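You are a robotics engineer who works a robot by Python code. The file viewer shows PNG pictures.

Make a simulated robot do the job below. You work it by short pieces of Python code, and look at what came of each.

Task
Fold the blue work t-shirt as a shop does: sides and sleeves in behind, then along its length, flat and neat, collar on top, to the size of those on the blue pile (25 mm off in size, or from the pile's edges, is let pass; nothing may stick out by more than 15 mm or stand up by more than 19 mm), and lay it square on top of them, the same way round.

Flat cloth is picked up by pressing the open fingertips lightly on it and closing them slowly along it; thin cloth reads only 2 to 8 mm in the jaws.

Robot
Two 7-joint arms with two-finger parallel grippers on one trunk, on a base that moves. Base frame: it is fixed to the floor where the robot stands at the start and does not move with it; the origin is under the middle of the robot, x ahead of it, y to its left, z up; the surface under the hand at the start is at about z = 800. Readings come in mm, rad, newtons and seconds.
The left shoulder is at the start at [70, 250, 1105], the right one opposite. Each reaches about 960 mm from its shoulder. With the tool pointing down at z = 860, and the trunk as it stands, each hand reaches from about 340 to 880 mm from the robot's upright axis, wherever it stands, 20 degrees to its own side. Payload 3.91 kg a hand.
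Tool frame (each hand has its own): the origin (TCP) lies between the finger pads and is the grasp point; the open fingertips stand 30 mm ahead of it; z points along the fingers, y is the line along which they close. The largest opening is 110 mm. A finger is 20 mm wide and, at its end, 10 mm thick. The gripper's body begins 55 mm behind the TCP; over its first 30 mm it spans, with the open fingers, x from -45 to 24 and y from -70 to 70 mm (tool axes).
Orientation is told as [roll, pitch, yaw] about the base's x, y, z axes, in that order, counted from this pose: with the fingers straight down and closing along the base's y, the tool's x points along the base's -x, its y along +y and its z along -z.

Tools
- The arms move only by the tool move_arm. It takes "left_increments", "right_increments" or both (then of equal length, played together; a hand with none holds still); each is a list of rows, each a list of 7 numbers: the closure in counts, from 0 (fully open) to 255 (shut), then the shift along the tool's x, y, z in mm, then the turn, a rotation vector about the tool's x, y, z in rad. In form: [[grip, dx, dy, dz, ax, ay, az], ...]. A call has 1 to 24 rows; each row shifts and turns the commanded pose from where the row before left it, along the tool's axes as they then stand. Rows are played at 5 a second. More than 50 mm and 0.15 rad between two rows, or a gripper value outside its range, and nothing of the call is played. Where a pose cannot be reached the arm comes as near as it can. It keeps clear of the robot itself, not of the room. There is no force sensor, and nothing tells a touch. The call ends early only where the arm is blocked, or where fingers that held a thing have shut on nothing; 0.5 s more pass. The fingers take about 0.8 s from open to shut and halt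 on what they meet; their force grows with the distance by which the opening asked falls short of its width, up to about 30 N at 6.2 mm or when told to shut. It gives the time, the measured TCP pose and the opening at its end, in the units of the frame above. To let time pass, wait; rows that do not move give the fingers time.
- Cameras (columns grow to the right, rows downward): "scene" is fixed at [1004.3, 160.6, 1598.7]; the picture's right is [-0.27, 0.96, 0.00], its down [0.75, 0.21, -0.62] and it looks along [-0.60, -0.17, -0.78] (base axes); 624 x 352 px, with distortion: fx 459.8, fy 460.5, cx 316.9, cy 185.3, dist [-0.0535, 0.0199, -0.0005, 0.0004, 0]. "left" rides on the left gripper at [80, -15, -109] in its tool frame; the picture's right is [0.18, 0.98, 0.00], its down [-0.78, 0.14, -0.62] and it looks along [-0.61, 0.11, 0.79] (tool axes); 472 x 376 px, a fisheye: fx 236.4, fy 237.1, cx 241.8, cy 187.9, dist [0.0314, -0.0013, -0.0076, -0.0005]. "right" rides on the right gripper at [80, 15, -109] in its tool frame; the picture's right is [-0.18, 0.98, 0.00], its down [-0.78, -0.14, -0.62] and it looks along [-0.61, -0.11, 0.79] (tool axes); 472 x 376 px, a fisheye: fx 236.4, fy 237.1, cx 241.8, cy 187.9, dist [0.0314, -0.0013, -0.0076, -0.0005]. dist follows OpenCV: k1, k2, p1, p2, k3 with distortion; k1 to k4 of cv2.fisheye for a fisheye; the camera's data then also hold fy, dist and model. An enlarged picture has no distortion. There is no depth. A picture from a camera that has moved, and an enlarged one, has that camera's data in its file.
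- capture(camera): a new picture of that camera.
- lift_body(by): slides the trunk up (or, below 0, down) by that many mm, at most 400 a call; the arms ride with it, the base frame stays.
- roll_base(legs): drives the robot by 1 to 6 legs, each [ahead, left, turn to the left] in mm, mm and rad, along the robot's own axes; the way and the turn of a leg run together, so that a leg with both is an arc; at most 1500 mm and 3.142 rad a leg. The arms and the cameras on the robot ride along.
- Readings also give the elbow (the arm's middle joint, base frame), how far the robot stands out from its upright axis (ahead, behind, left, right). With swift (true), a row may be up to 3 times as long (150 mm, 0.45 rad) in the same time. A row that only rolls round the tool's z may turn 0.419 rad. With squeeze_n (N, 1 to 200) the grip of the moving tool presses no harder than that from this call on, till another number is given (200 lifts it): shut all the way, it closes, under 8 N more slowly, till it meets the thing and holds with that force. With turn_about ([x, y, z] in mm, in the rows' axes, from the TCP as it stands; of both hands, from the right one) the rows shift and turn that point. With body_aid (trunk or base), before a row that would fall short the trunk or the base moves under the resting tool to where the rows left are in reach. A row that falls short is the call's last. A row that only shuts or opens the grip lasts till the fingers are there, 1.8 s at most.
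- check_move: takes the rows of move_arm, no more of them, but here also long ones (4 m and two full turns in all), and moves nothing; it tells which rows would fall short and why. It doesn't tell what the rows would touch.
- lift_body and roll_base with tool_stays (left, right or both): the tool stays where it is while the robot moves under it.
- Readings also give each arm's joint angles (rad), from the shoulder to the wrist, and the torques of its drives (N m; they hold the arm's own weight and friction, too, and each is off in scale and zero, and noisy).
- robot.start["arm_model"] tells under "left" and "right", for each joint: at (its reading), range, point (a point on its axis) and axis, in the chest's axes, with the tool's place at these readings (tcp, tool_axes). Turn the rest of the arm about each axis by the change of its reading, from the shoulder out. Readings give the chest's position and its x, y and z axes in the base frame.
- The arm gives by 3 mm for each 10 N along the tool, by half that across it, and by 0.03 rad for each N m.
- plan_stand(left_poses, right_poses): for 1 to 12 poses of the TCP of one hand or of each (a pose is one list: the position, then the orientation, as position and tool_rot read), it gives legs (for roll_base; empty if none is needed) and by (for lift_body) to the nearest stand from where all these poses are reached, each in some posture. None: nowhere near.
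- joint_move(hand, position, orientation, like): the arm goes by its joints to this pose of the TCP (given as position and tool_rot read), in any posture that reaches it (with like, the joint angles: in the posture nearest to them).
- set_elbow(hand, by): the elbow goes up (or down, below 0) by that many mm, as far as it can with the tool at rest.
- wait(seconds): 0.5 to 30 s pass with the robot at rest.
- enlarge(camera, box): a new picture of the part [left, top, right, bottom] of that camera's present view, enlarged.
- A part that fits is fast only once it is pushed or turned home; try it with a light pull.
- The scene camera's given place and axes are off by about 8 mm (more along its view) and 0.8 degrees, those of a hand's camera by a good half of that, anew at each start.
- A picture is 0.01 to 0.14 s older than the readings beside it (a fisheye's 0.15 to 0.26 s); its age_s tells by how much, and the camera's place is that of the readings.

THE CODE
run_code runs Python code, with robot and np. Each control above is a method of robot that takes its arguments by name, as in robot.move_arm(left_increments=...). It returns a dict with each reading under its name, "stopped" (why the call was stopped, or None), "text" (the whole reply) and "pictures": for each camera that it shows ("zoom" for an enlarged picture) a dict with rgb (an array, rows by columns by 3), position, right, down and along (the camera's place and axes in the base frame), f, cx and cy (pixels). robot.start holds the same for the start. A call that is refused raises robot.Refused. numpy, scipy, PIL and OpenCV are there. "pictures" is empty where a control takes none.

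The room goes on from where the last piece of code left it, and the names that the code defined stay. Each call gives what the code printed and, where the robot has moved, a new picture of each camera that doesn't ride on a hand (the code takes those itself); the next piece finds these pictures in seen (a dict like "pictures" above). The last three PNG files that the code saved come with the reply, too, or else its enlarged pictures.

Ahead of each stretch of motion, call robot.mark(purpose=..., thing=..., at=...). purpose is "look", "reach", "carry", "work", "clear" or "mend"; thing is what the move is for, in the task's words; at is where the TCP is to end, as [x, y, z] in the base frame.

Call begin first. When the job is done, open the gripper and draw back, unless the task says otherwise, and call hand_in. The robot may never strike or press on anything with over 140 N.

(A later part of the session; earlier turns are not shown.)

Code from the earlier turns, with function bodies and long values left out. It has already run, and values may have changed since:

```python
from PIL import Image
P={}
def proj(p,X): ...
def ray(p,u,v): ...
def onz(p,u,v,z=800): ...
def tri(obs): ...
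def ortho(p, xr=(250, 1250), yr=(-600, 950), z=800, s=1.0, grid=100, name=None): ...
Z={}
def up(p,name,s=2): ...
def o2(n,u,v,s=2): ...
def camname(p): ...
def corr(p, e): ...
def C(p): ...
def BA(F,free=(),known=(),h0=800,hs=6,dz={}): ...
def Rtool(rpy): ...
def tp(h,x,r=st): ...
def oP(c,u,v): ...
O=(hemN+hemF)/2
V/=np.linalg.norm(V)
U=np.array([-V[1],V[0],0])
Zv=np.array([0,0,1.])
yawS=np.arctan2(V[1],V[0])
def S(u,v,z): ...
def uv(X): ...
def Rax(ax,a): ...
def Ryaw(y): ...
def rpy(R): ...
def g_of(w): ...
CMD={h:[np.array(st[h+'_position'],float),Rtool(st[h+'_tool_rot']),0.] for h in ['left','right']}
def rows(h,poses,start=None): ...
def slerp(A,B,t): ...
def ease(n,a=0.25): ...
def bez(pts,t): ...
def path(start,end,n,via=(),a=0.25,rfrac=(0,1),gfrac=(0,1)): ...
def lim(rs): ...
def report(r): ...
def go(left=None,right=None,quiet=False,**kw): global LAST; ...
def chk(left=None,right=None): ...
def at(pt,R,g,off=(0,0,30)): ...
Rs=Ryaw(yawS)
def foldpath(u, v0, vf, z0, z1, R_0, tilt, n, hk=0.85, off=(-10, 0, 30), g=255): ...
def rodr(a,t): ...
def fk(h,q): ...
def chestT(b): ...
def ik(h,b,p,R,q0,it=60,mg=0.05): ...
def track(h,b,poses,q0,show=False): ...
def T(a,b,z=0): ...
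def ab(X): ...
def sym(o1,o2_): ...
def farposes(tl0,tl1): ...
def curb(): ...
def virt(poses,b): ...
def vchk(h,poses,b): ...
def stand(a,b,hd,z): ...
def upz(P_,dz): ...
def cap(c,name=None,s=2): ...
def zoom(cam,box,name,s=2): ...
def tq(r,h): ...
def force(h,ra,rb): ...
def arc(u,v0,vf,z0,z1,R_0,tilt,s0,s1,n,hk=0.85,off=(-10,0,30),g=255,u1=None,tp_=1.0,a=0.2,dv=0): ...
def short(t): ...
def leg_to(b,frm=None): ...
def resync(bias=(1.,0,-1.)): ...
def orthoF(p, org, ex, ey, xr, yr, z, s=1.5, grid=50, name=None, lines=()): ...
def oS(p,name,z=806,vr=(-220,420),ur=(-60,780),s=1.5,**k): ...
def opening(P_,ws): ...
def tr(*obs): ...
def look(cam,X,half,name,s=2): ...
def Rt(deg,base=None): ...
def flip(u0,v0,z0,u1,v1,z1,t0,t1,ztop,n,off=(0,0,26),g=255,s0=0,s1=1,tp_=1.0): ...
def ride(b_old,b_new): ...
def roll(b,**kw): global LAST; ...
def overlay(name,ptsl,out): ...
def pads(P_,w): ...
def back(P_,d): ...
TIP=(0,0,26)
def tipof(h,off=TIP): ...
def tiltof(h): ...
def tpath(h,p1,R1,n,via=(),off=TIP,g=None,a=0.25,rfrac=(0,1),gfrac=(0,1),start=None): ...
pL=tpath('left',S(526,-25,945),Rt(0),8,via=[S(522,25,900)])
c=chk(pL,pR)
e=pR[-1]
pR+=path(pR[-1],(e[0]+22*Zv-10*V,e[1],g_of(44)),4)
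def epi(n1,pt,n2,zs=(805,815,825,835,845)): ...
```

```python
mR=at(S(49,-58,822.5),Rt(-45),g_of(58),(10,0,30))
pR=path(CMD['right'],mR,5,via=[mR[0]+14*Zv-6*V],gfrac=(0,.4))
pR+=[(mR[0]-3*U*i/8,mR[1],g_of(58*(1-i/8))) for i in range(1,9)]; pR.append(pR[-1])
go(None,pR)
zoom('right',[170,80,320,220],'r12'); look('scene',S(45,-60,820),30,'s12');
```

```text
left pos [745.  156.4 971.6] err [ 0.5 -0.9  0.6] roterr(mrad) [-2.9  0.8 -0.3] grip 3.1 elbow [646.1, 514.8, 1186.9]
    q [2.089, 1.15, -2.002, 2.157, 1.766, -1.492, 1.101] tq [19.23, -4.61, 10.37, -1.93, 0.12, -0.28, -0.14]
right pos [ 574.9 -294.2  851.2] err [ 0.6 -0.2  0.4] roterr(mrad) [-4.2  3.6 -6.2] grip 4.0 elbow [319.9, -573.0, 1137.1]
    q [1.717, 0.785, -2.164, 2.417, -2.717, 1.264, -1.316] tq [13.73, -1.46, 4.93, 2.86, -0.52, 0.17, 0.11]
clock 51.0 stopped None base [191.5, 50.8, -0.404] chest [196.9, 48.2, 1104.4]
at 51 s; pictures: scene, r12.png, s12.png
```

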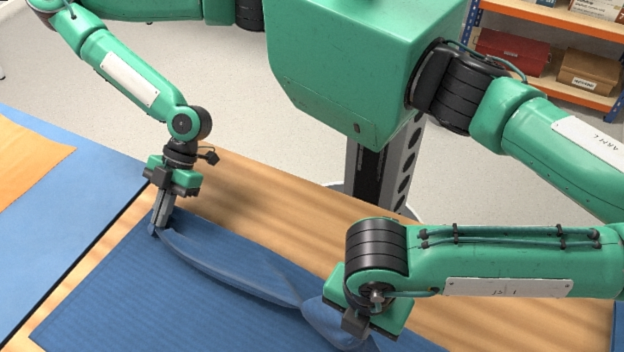

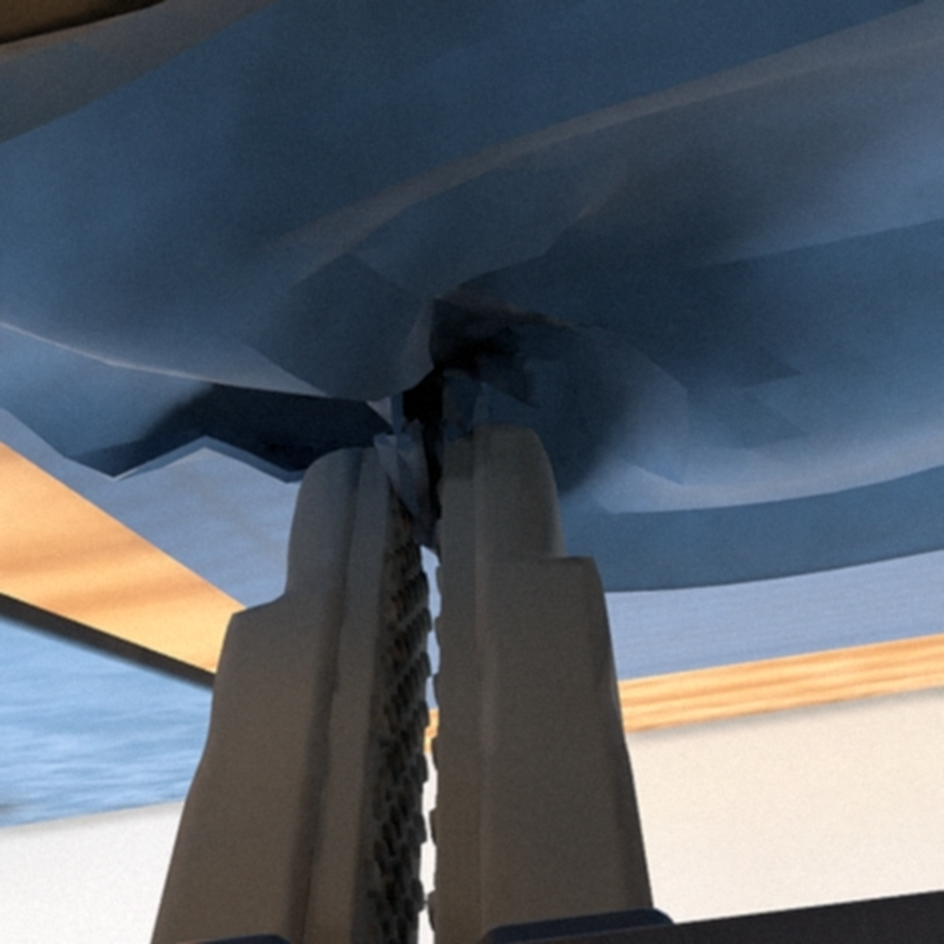

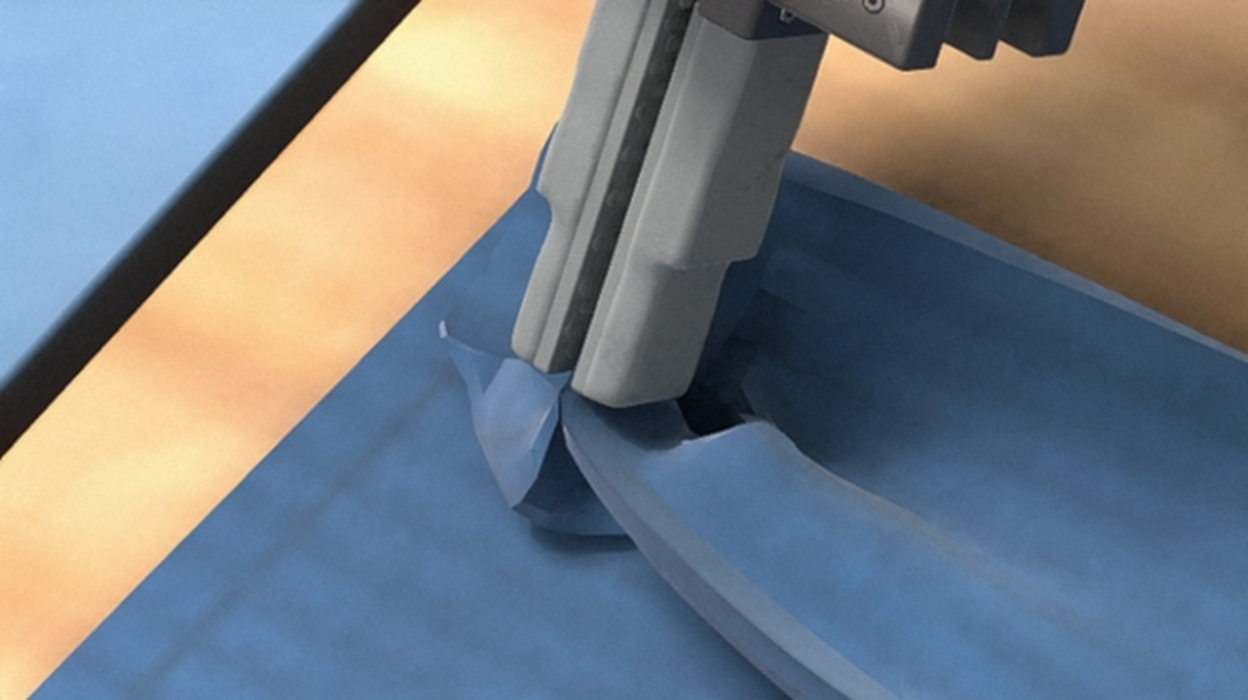

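```python
robot.mark(purpose='mend',thing='lay the near side of the blue t-shirt again',at=[float(x) for x in S(528,-142,1050)])
pR=tpath('right',S(16,-142,903),Rt(25),12,via=[S(30,-70,895)]); pL=tpath('left',S(528,-142,1026),Rt(25),12,via=[S(527,-60,1010)])
print(lim(rows('left',pL)),lim(rows('right',pR)))
c=chk(pL,pR)
if 'every row' in c['text']:
    go(pL,pR)
    cap('left','l13'); zoom('right',[130,40,350,240],'r13'); look('scene',S(100,-120,845),80,'s13');
```

```text
(np.float64(14.1), np.float64(0.044)) (np.float64(13.3), np.float64(0.123))
every row is in reach
left pos [ 642.9  185.5 1050.4] err [ 0.2 -1.3  0.8] roterr(mrad) [-2.1 -0.8  1.6] grip 3.1 elbow [630.9, 526.0, 1200.2]
    q [2.208, 1.173, -1.937, 2.19, 2.293, -1.794, 1.183] tq [16.73, -6.07, 9.1, -3.27, 0.39, -0.39, -0.16]
right pos [ 510.1 -307.3  928. ] err [0.4 0.3 1.4] roterr(mrad) [-2.5  4.5  1.4] grip 4.0 elbow [319.0, -558.0, 1216.0]
    q [1.976, 0.74, -2.075, 2.023, -1.021, 1.492, -2.185] tq [15.48, -2.88, 5.76, -2.25, 0.31, 0.43, 0.09]
clock 54.3 stopped None base [191.5, 50.8, -0.404] chest [196.7, 48.1, 1103.5]
at 55 s; pictures: scene, l13.png, r13.png, s13.png
```

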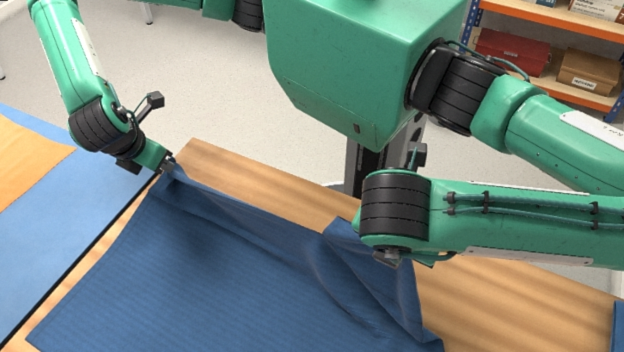

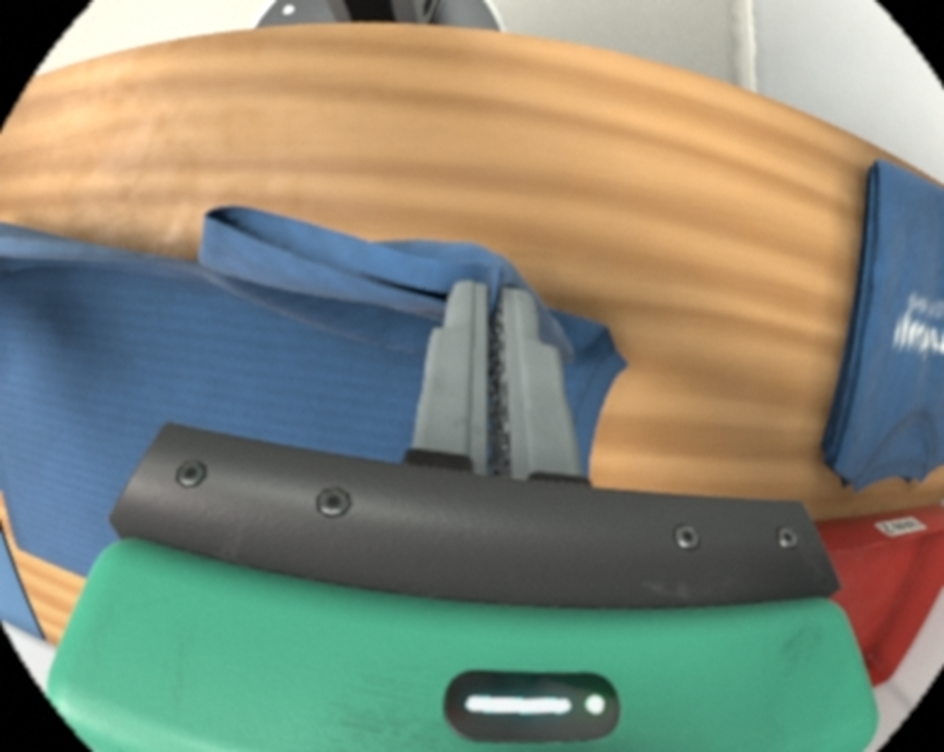

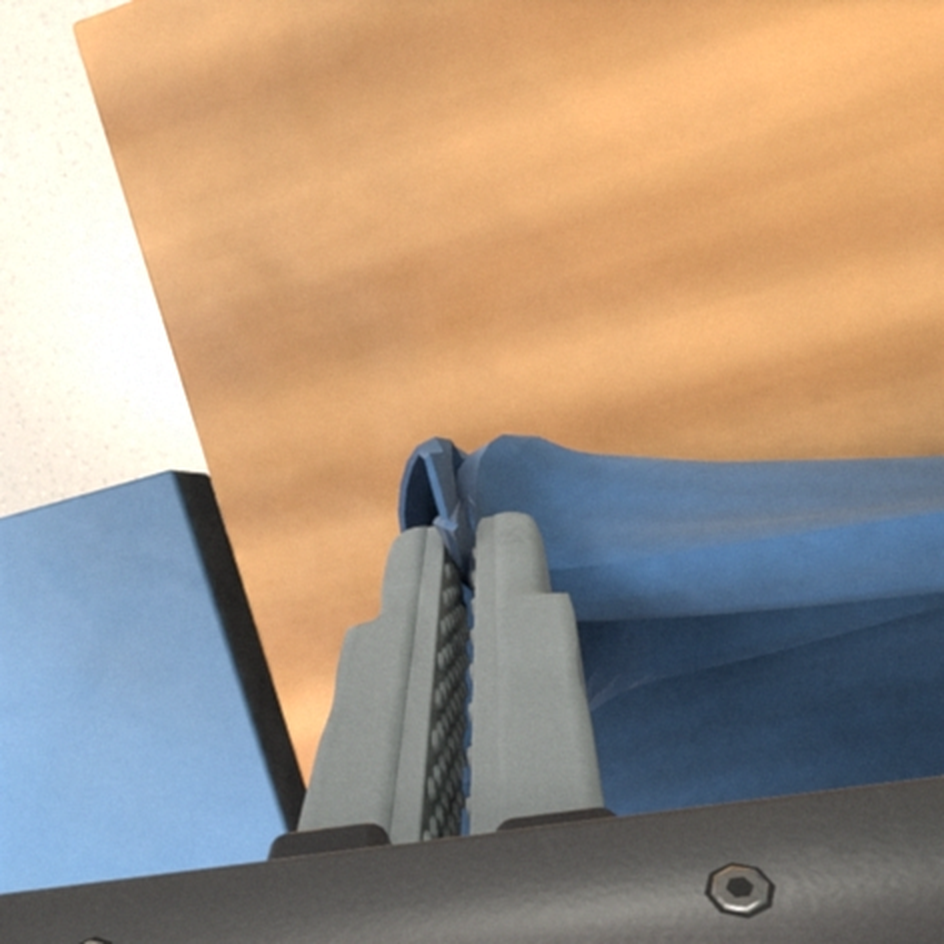

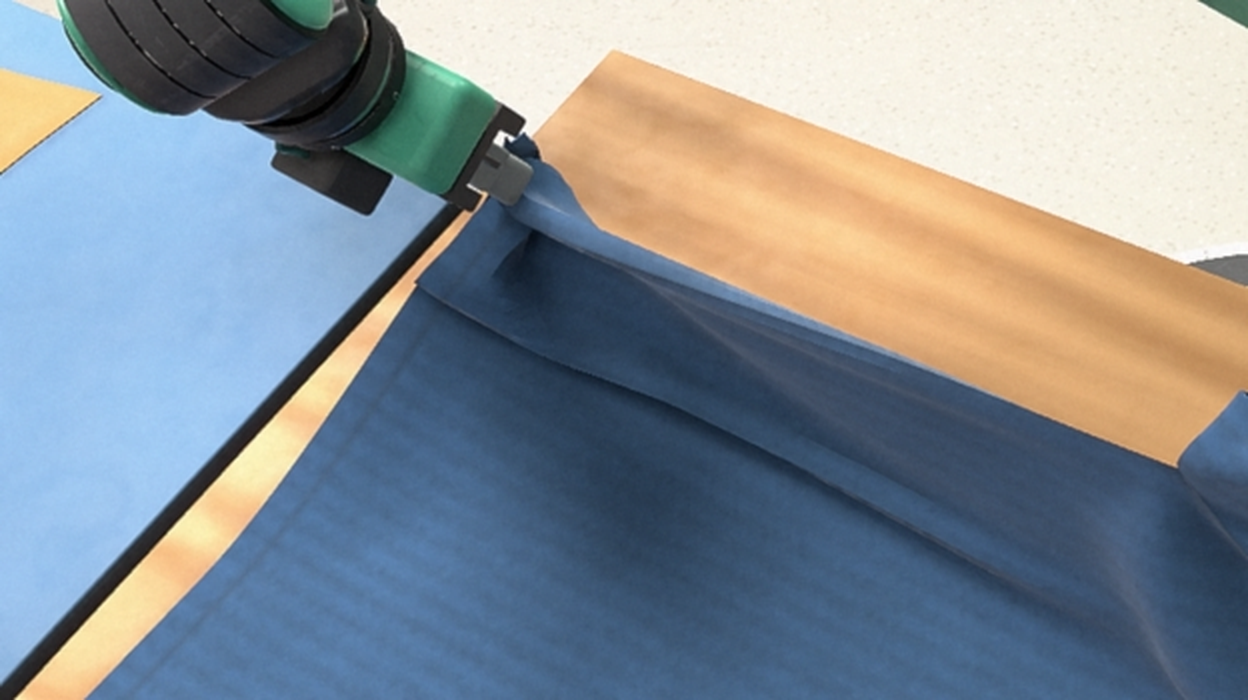

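```python
zoom('scene',[110,150,230,240],'s13b'); zoom('scene',[260,200,480,352],'s13c'); s=cap('scene'); Z['s13f']=s
ims=[oS(Z[n],None,vr=(-200,280),z=803,s=1.3) for n in ['s13f','l13']]
Image.fromarray(np.vstack(ims)).save('o.png')
```

```text
at 55 s; pictures: s13b.png, s13c.png, o.png
```

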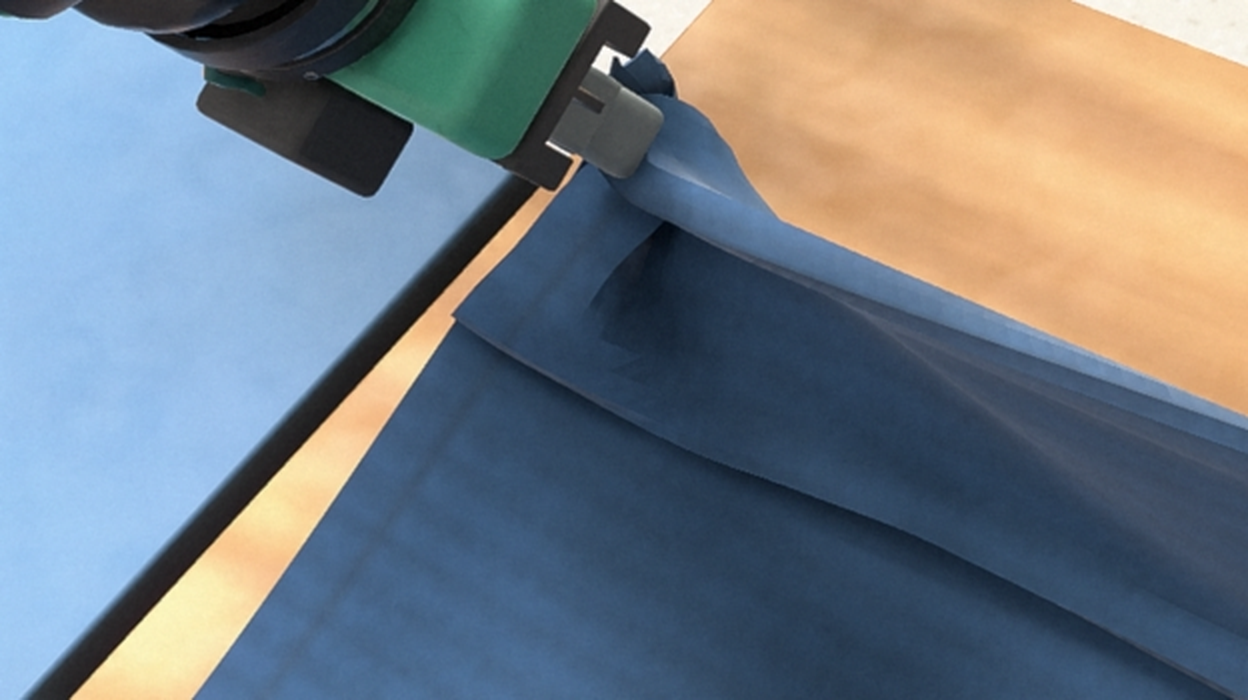

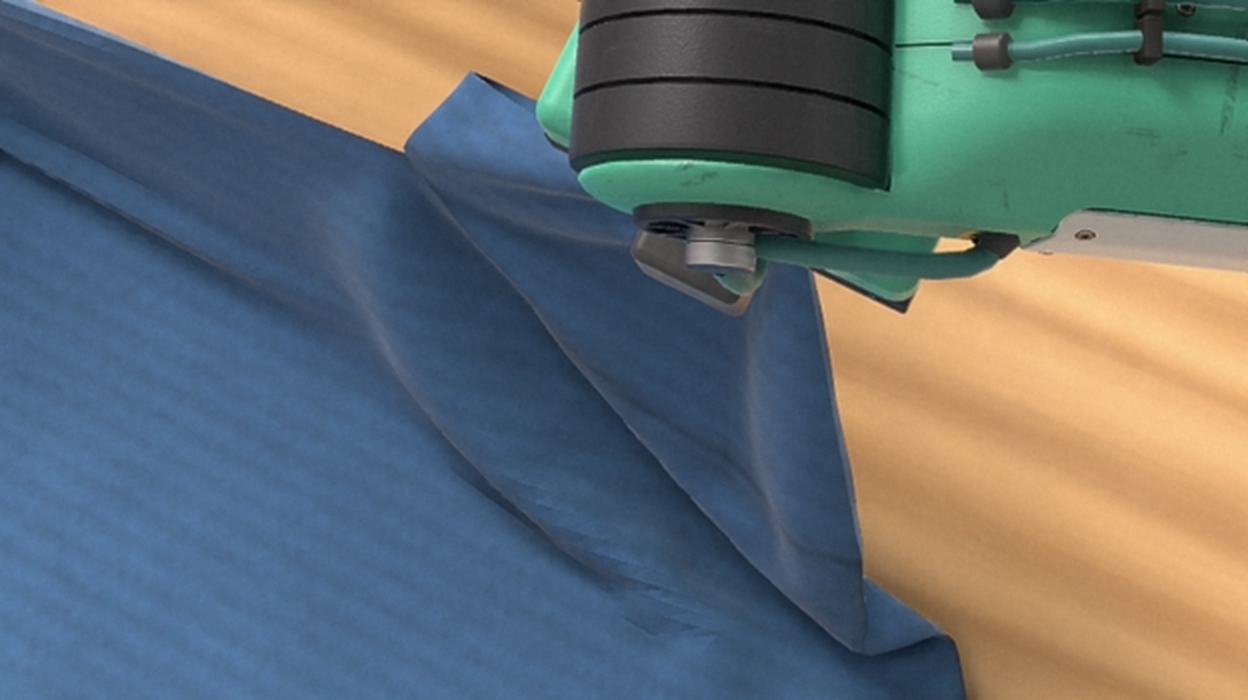

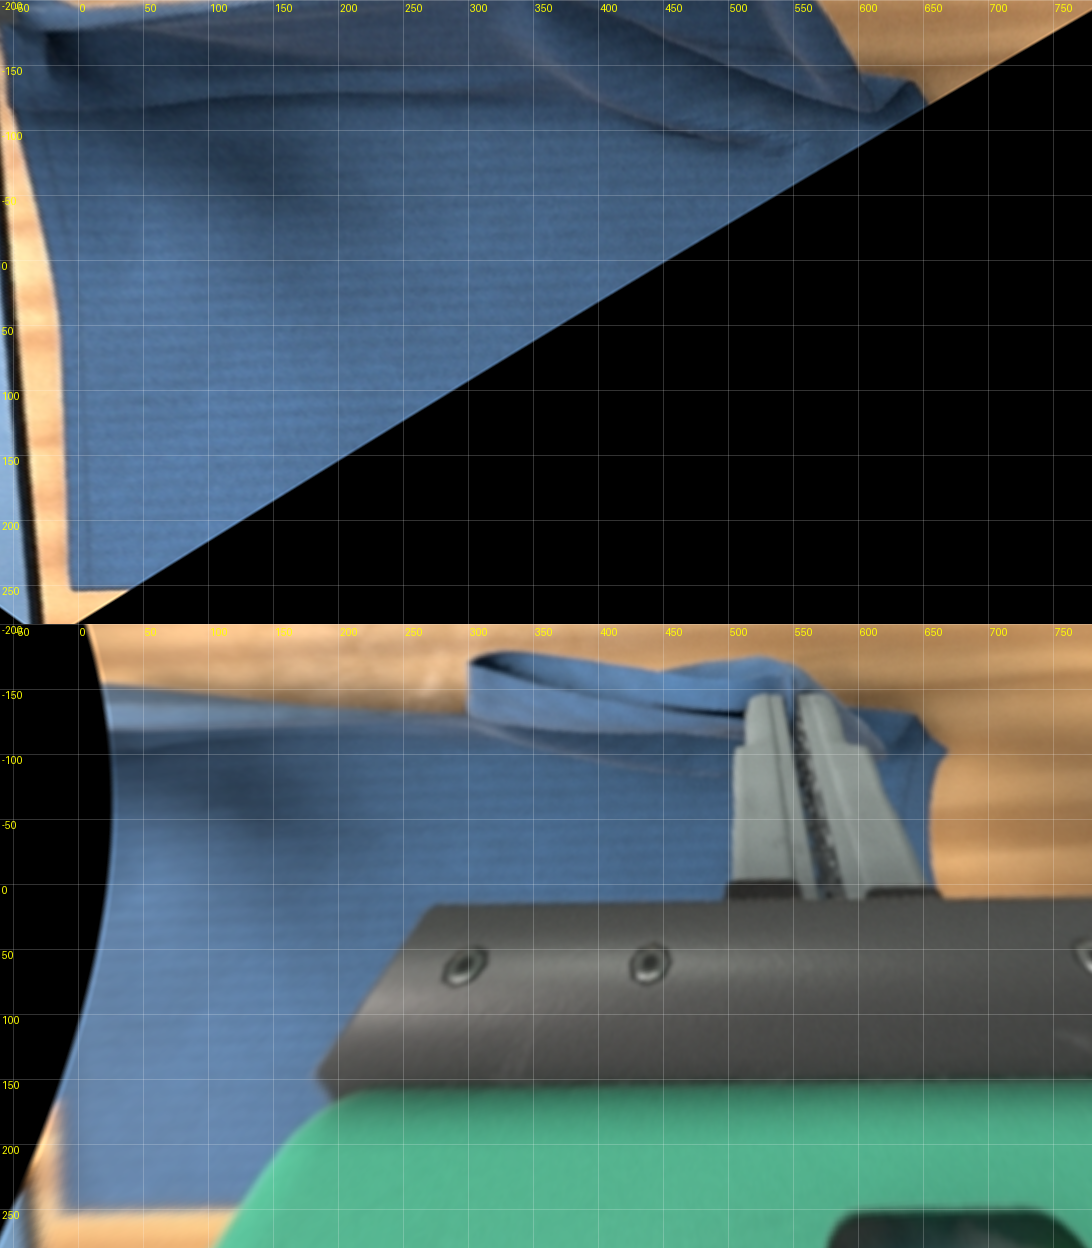

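```python
zoom('left',[0,90,110,200],'l13b'); zoom('right',[330,80,472,220],'r13b'); zoom('left',[380,60,472,270],'l13p');
```

```text
at 55 s; pictures: l13b.png, r13b.png, l13p.png
```

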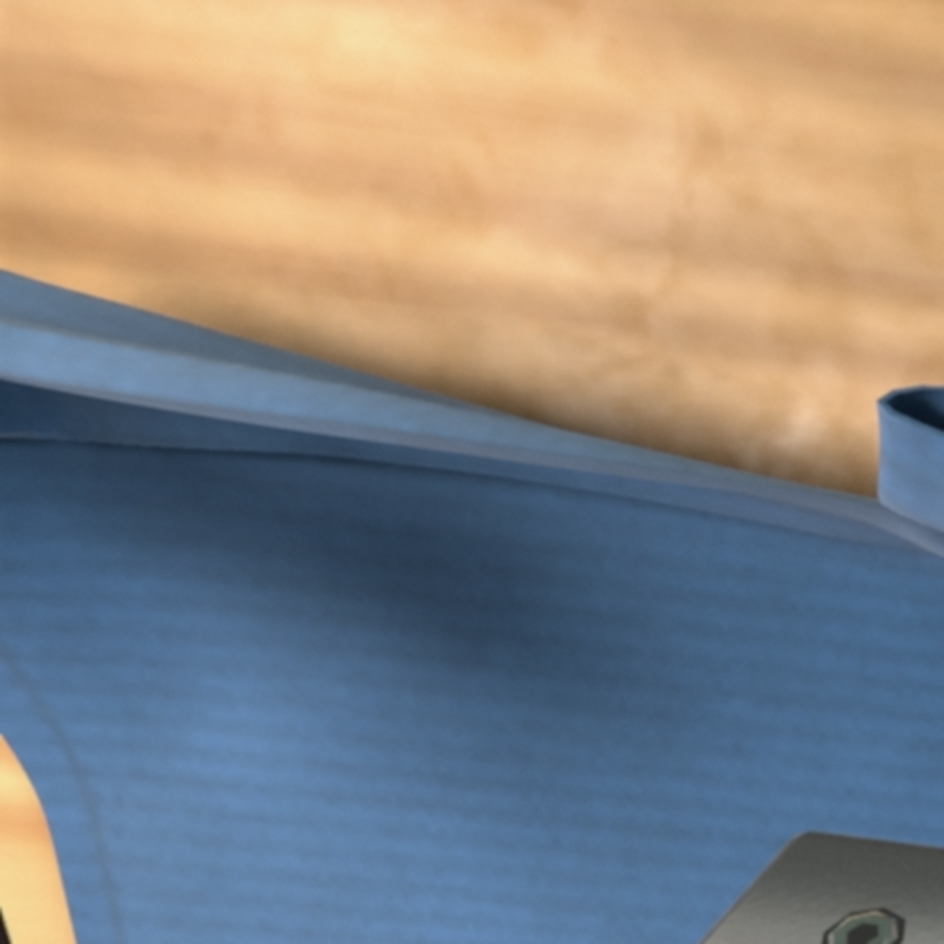

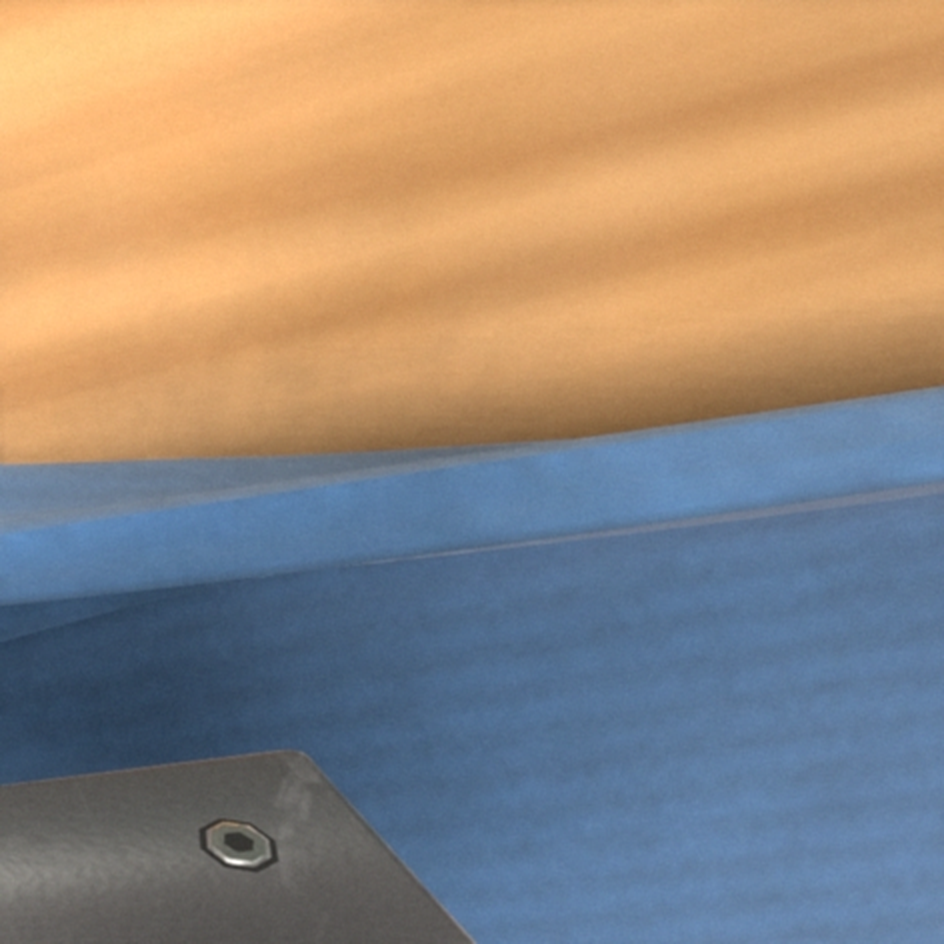

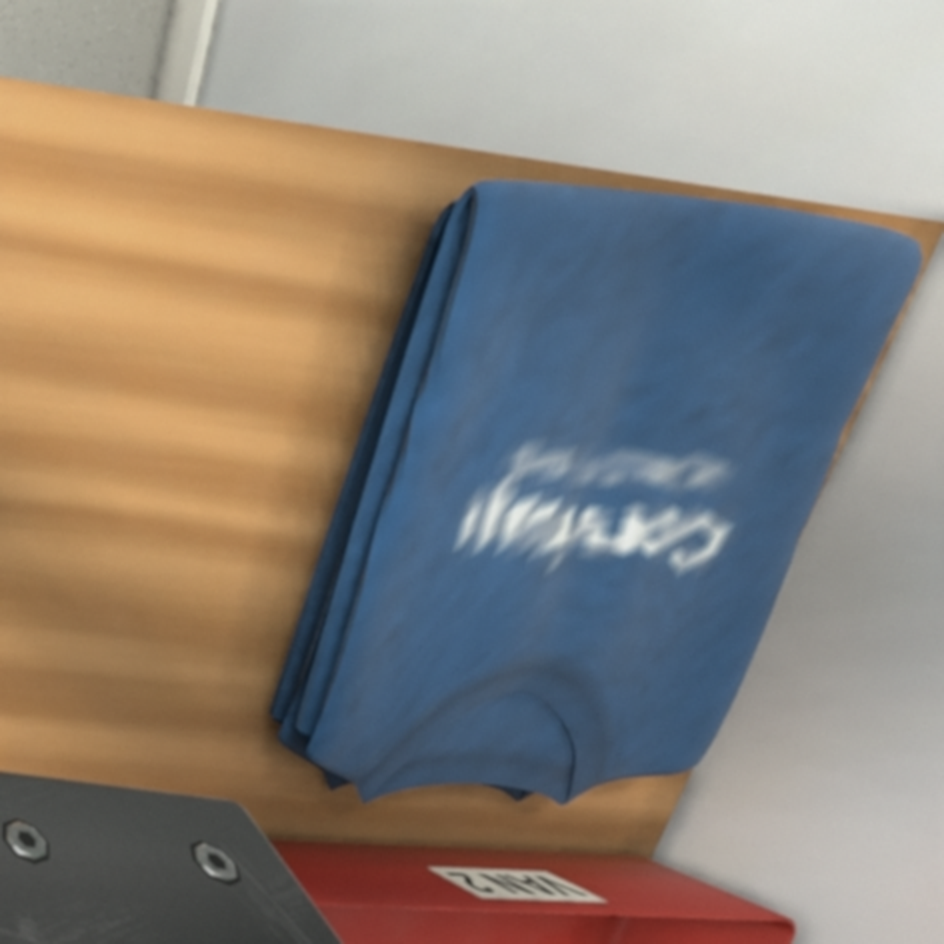

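```python
pR=tpath('right',S(18,-80,848),Rt(66),10,via=[S(17,-100,892)],rfrac=(0,.85)); pL=tpath('left',S(514,18,878),Rt(62),10,via=[S(520,-40,985)],rfrac=(0,.85))
print(lim(rows('left',pL)),lim(rows('right',pR)))
c=chk(pL,pR)
if 'every row' in c['text']:
    go(pL,pR)
    cap('left','l14'); cap('right','r14'); zoom('scene',[120,130,480,352],'s14');
    ims=[oS(Z[n],None,vr=(-220,100),z=807) for n in ['s14','l14','r14']]
    Image.fromarray(np.vstack(ims)).save('o.png')
```

```text
(np.float64(29.6), np.float64(0.093)) (np.float64(13.1), np.float64(0.103))
every row is in reach
left pos [804.9 128.2 890.1] err [-0.2 -0.4 -0.1] roterr(mrad) [-3.6  2.9  5.7] grip 3.1 elbow [745.2, 342.1, 1140.0]
    q [1.723, 0.677, -2.182, 1.292, 2.492, -2.0, 0.651] tq [32.22, -1.12, 9.12, -2.27, 0.44, -0.66, -0.09]
right pos [ 582.6 -325.5  858.5] err [ 0.2 -0.4 -0.1] roterr(mrad) [-1.4  2.5 -4.7] grip 4.0 elbow [443.0, -490.1, 1115.0]
    q [1.63, 0.415, -2.135, 1.328, -0.663, 1.993, -2.471] tq [21.34, -0.43, 5.33, -1.21, 0.38, 0.48, 0.06]
clock 57.5 stopped None base [191.5, 50.8, -0.404] chest [198.4, 47.6, 1102.6]
at 58 s; pictures: scene, r14.png, s14.png, o.png
```

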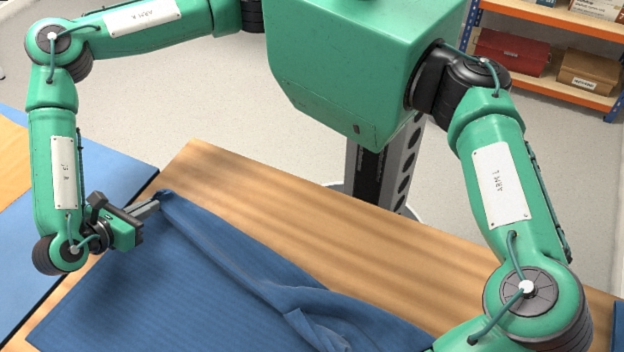

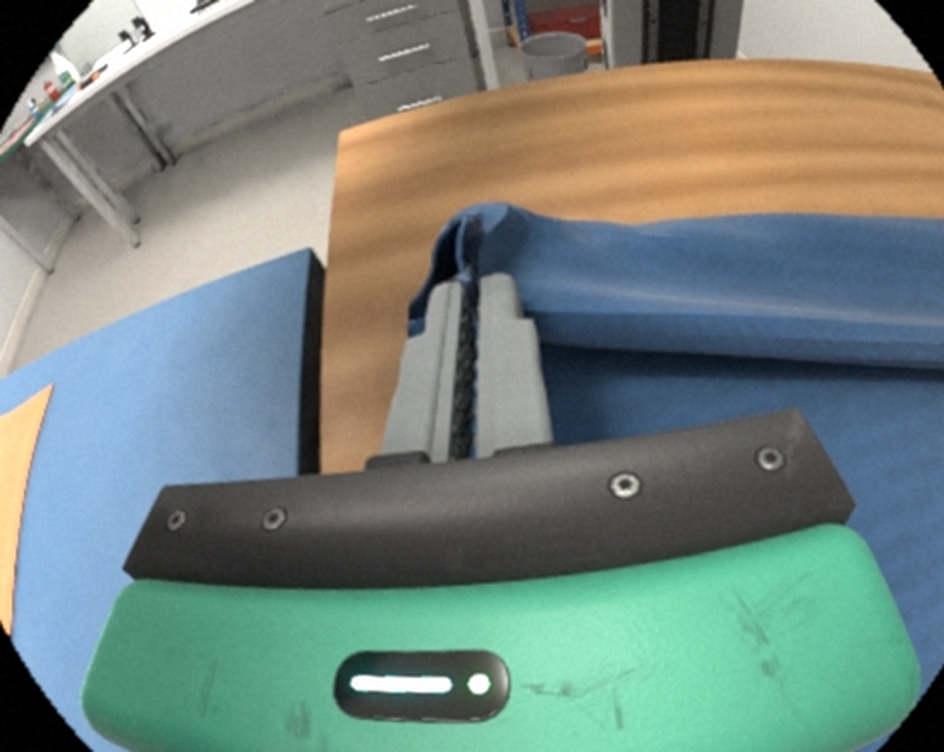

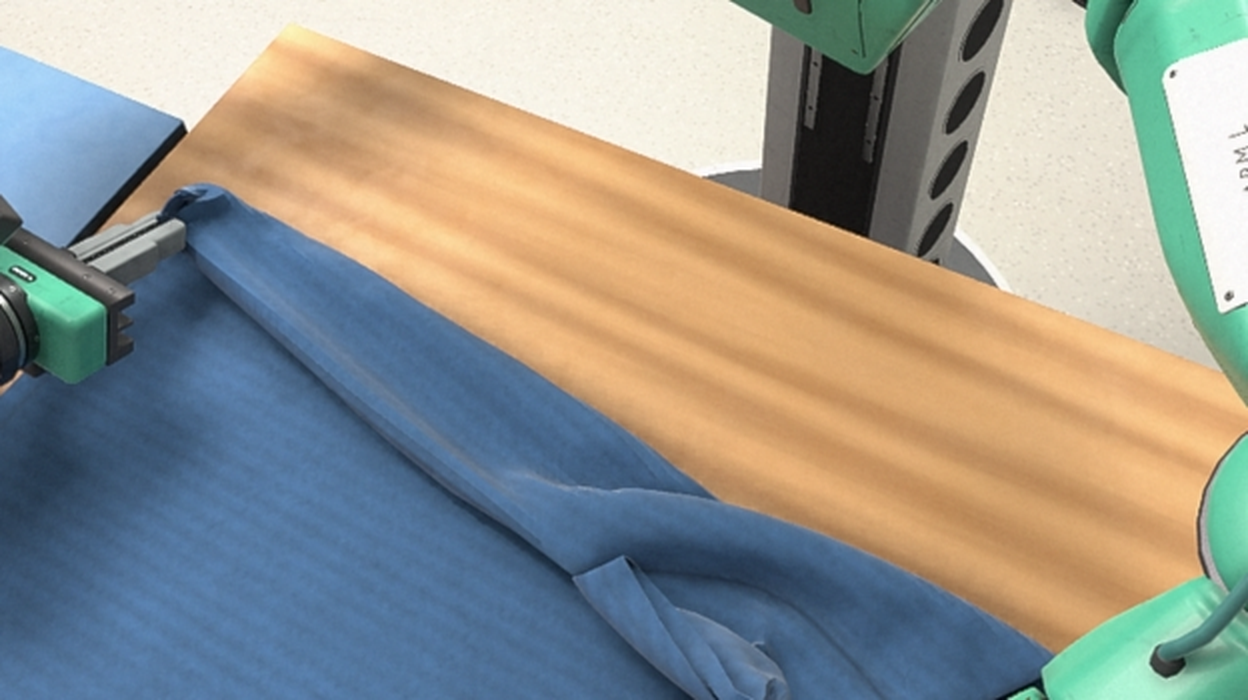

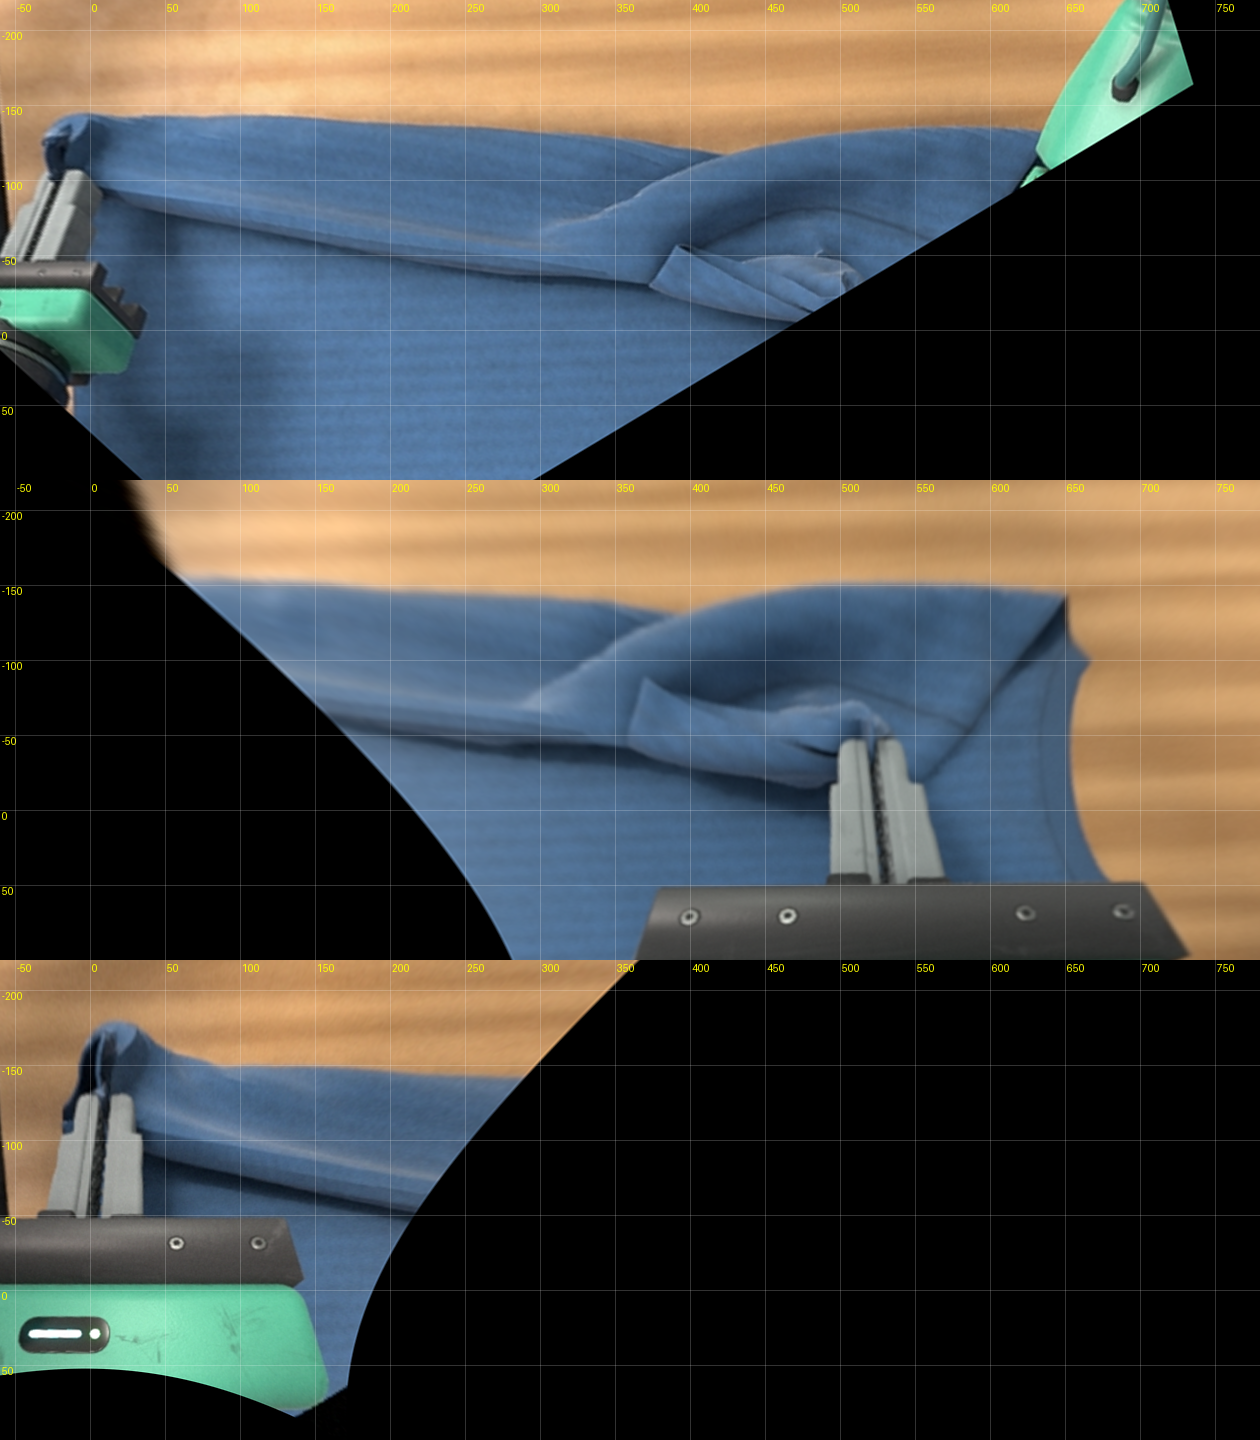

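```python
O1,U1,V1,Rs1,yaw1=O.copy(),U.copy(),V.copy(),Rs.copy(),yawS
def setframe(org,yaw):
    global O,U,V,Rs,yawS
    O=np.array([org[0],org[1],0.]); yawS=yaw; V=np.array([np.cos(yaw),np.sin(yaw),0]); U=np.array([-V[1],V[0],0]); Rs=Ryaw(yaw)
setframe(O1+8*U1-32*V1,yaw1+np.radians(3))
print(O,np.degrees(yawS),uv(tipof('left')),uv(tipof('right')),ab(S(0,-250,0)),ab(S(0,250,0)),ab(S(522,-372,0)))
upR=tpath('right',S(22,-112,885),Rt(20),8,via=[S(12,-70,880)]); upL=tpath('left',S(518,-125,985),Rt(20),8,via=[S(510,20,980)])
dnR=tpath('right',S(40,-238,818),Rt(-20),10,via=[S(30,-190,880)],start=upR[-1]); dnL=tpath('left',S(522,-372,818),Rt(-20),10,via=[S(520,-290,960)],start=upL[-1])
chk(upL,upR)
for aa,bb,hd in [(-420,340,-10),(-470,340,-10),(-500,350,-12),(-520,360,-15)]:
    b=stand(aa,bb,hd,1105)
    print(aa,bb,hd,'L',short(vchk('left',[upL[-1]]+dnL,b)),'| R',short(vchk('right',[upR[-1]]+dnR,b)))
```

```text
[ 603.2 -341.1    0. ] -12.054228859497202 [502.7  76.4 878. ] [ 12.5 -47.4 848. ] [26.8 70.9  0. ] [526.5  52.5   0. ] [-75.9 597.    0. ]
every row is in reach
-420 340 -10 L  row 9, 10, 11 (row 9: joint 4 at its end (1 is at the shoulder); short by  | R ok
-470 340 -10 L  row 10, 11 (row 10: joint 4 at its end (1 is at the shoulder); short by 11 | R ok
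-500 350 -12 L ok | R ok
-520 360 -15 L ok | R ok
at 58 s; pictures: scene
```

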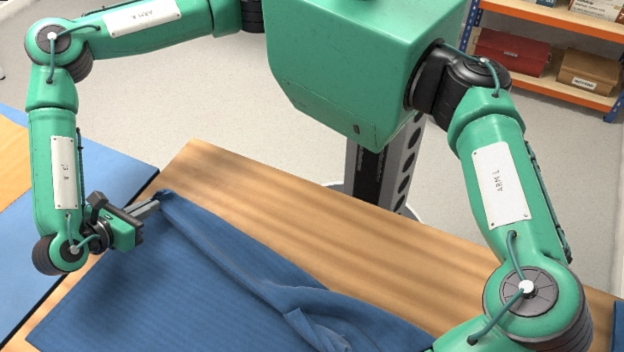

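```python
print('behind',ab(onz(C(P['scene']),404,100,z=0)),ab(onz(C(P['scene']),450,126,z=0)),ab(onz(C(P['scene']),148,24,z=0)),ab(onz(C(P['scene']),610,120,z=0)))
dnR=tpath('right',S(40,-238,816),Rt(-20),10,via=[S(30,-190,880)],start=upR[-1]); dnL=tpath('left',S(522,-372,818),Rt(-10),10,via=[S(520,-290,960)],start=upL[-1])
b=stand(-470,345,-10,1105)
okk=[short(vchk('left',[upL[-1]]+dnL,b)),short(vchk('right',[upR[-1]]+dnR,b))]; print(okk)
if okk==['ok','ok'] and ab(onz(C(P['scene']),450,126,z=0))[0]<-900:
    robot.mark(purpose='mend',thing='draw the near side of the blue t-shirt out flat',at=[float(x) for x in dnL[-1][0]])
    go(upL,upR,quiet=True)
    roll(b,tool_stays='both'); resync((0,0,-0.7))
    dnR=tpath('right',S(40,-238,816),Rt(-20),12,via=[S(30,-190,880)]); dnL=tpath('left',S(522,-372,818),Rt(-10),12,via=[S(520,-290,960)])
    go(dnL,dnR)
    Z['s15']=cap('scene'); oS(Z['s15'],'o.png',vr=(-420,300),z=803); zoom('scene',[140,100,300,200],'s15a'); zoom('scene',[320,170,480,310],'s15b')
```

```text
behind [-1297.6   228.      0. ] [-1211.6   502.3     0. ] [-1291.4 -1481.      0. ] [-1626.1  1244.5     0. ]
['ok', 'ok']
left pos [ 597.3  187.8 1010.6] err [-0.6 -1.9  1.2] roterr(mrad) [2.2 1.5 3.7] grip 3.1 elbow [388.1, 429.0, 1230.2]
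    q [1.963, 0.543, -2.023, 1.276, 2.157, -1.735, 0.609] tq [33.19, -1.79, 9.98, -3.25, 0.32, -0.49, -0.09]
right pos [ 506.9 -298.5  909.8] err [-0.1 -0.5  0.4] roterr(mrad) [1.  4.8 4.4] grip 4.0 elbow [236.0, -452.1, 1184.0]
    q [1.834, 0.576, -2.065, 1.309, -1.045, 1.581, -2.506] tq [20.49, -2.44, 6.5, -3.24, 0.15, 0.29, 0.04]
clock 66.3 stopped None base [-80.5, 66.0, -0.178] chest [-76.9, 65.1, 1103.0]
stand [-467.1  344.6] -10.198648753328653
left pos [343.3 248.  844. ] err [-0.7 -0.   0.4] roterr(mrad) [-5.5 -2.4  1.5] grip 3.1 elbow [284.9, 606.1, 1152.1]
    q [1.862, 1.089, -2.176, 2.48, 1.189, -1.215, 1.415] tq [17.59, -2.33, 7.57, 0.95, 0.18, -0.3, -0.16]
right pos [ 369.8 -250.3  842. ] err [-0.3  0.1  1.6] roterr(mrad) [ 4.1  1.2 -1.2] grip 3.7 elbow [140.0, -534.8, 1170.9]
    q [1.866, 0.894, -2.18, 2.238, -2.04, 1.105, -1.639] tq [13.2, -3.28, 5.33, 0.88, 0.02, -0.04, 0.02]
clock 69.6 stopped None base [-80.4, 66.0, -0.178] chest [-78.8, 65.9, 1104.6]
at 70 s; pictures: scene, o.png, s15a.png, s15b.png
```

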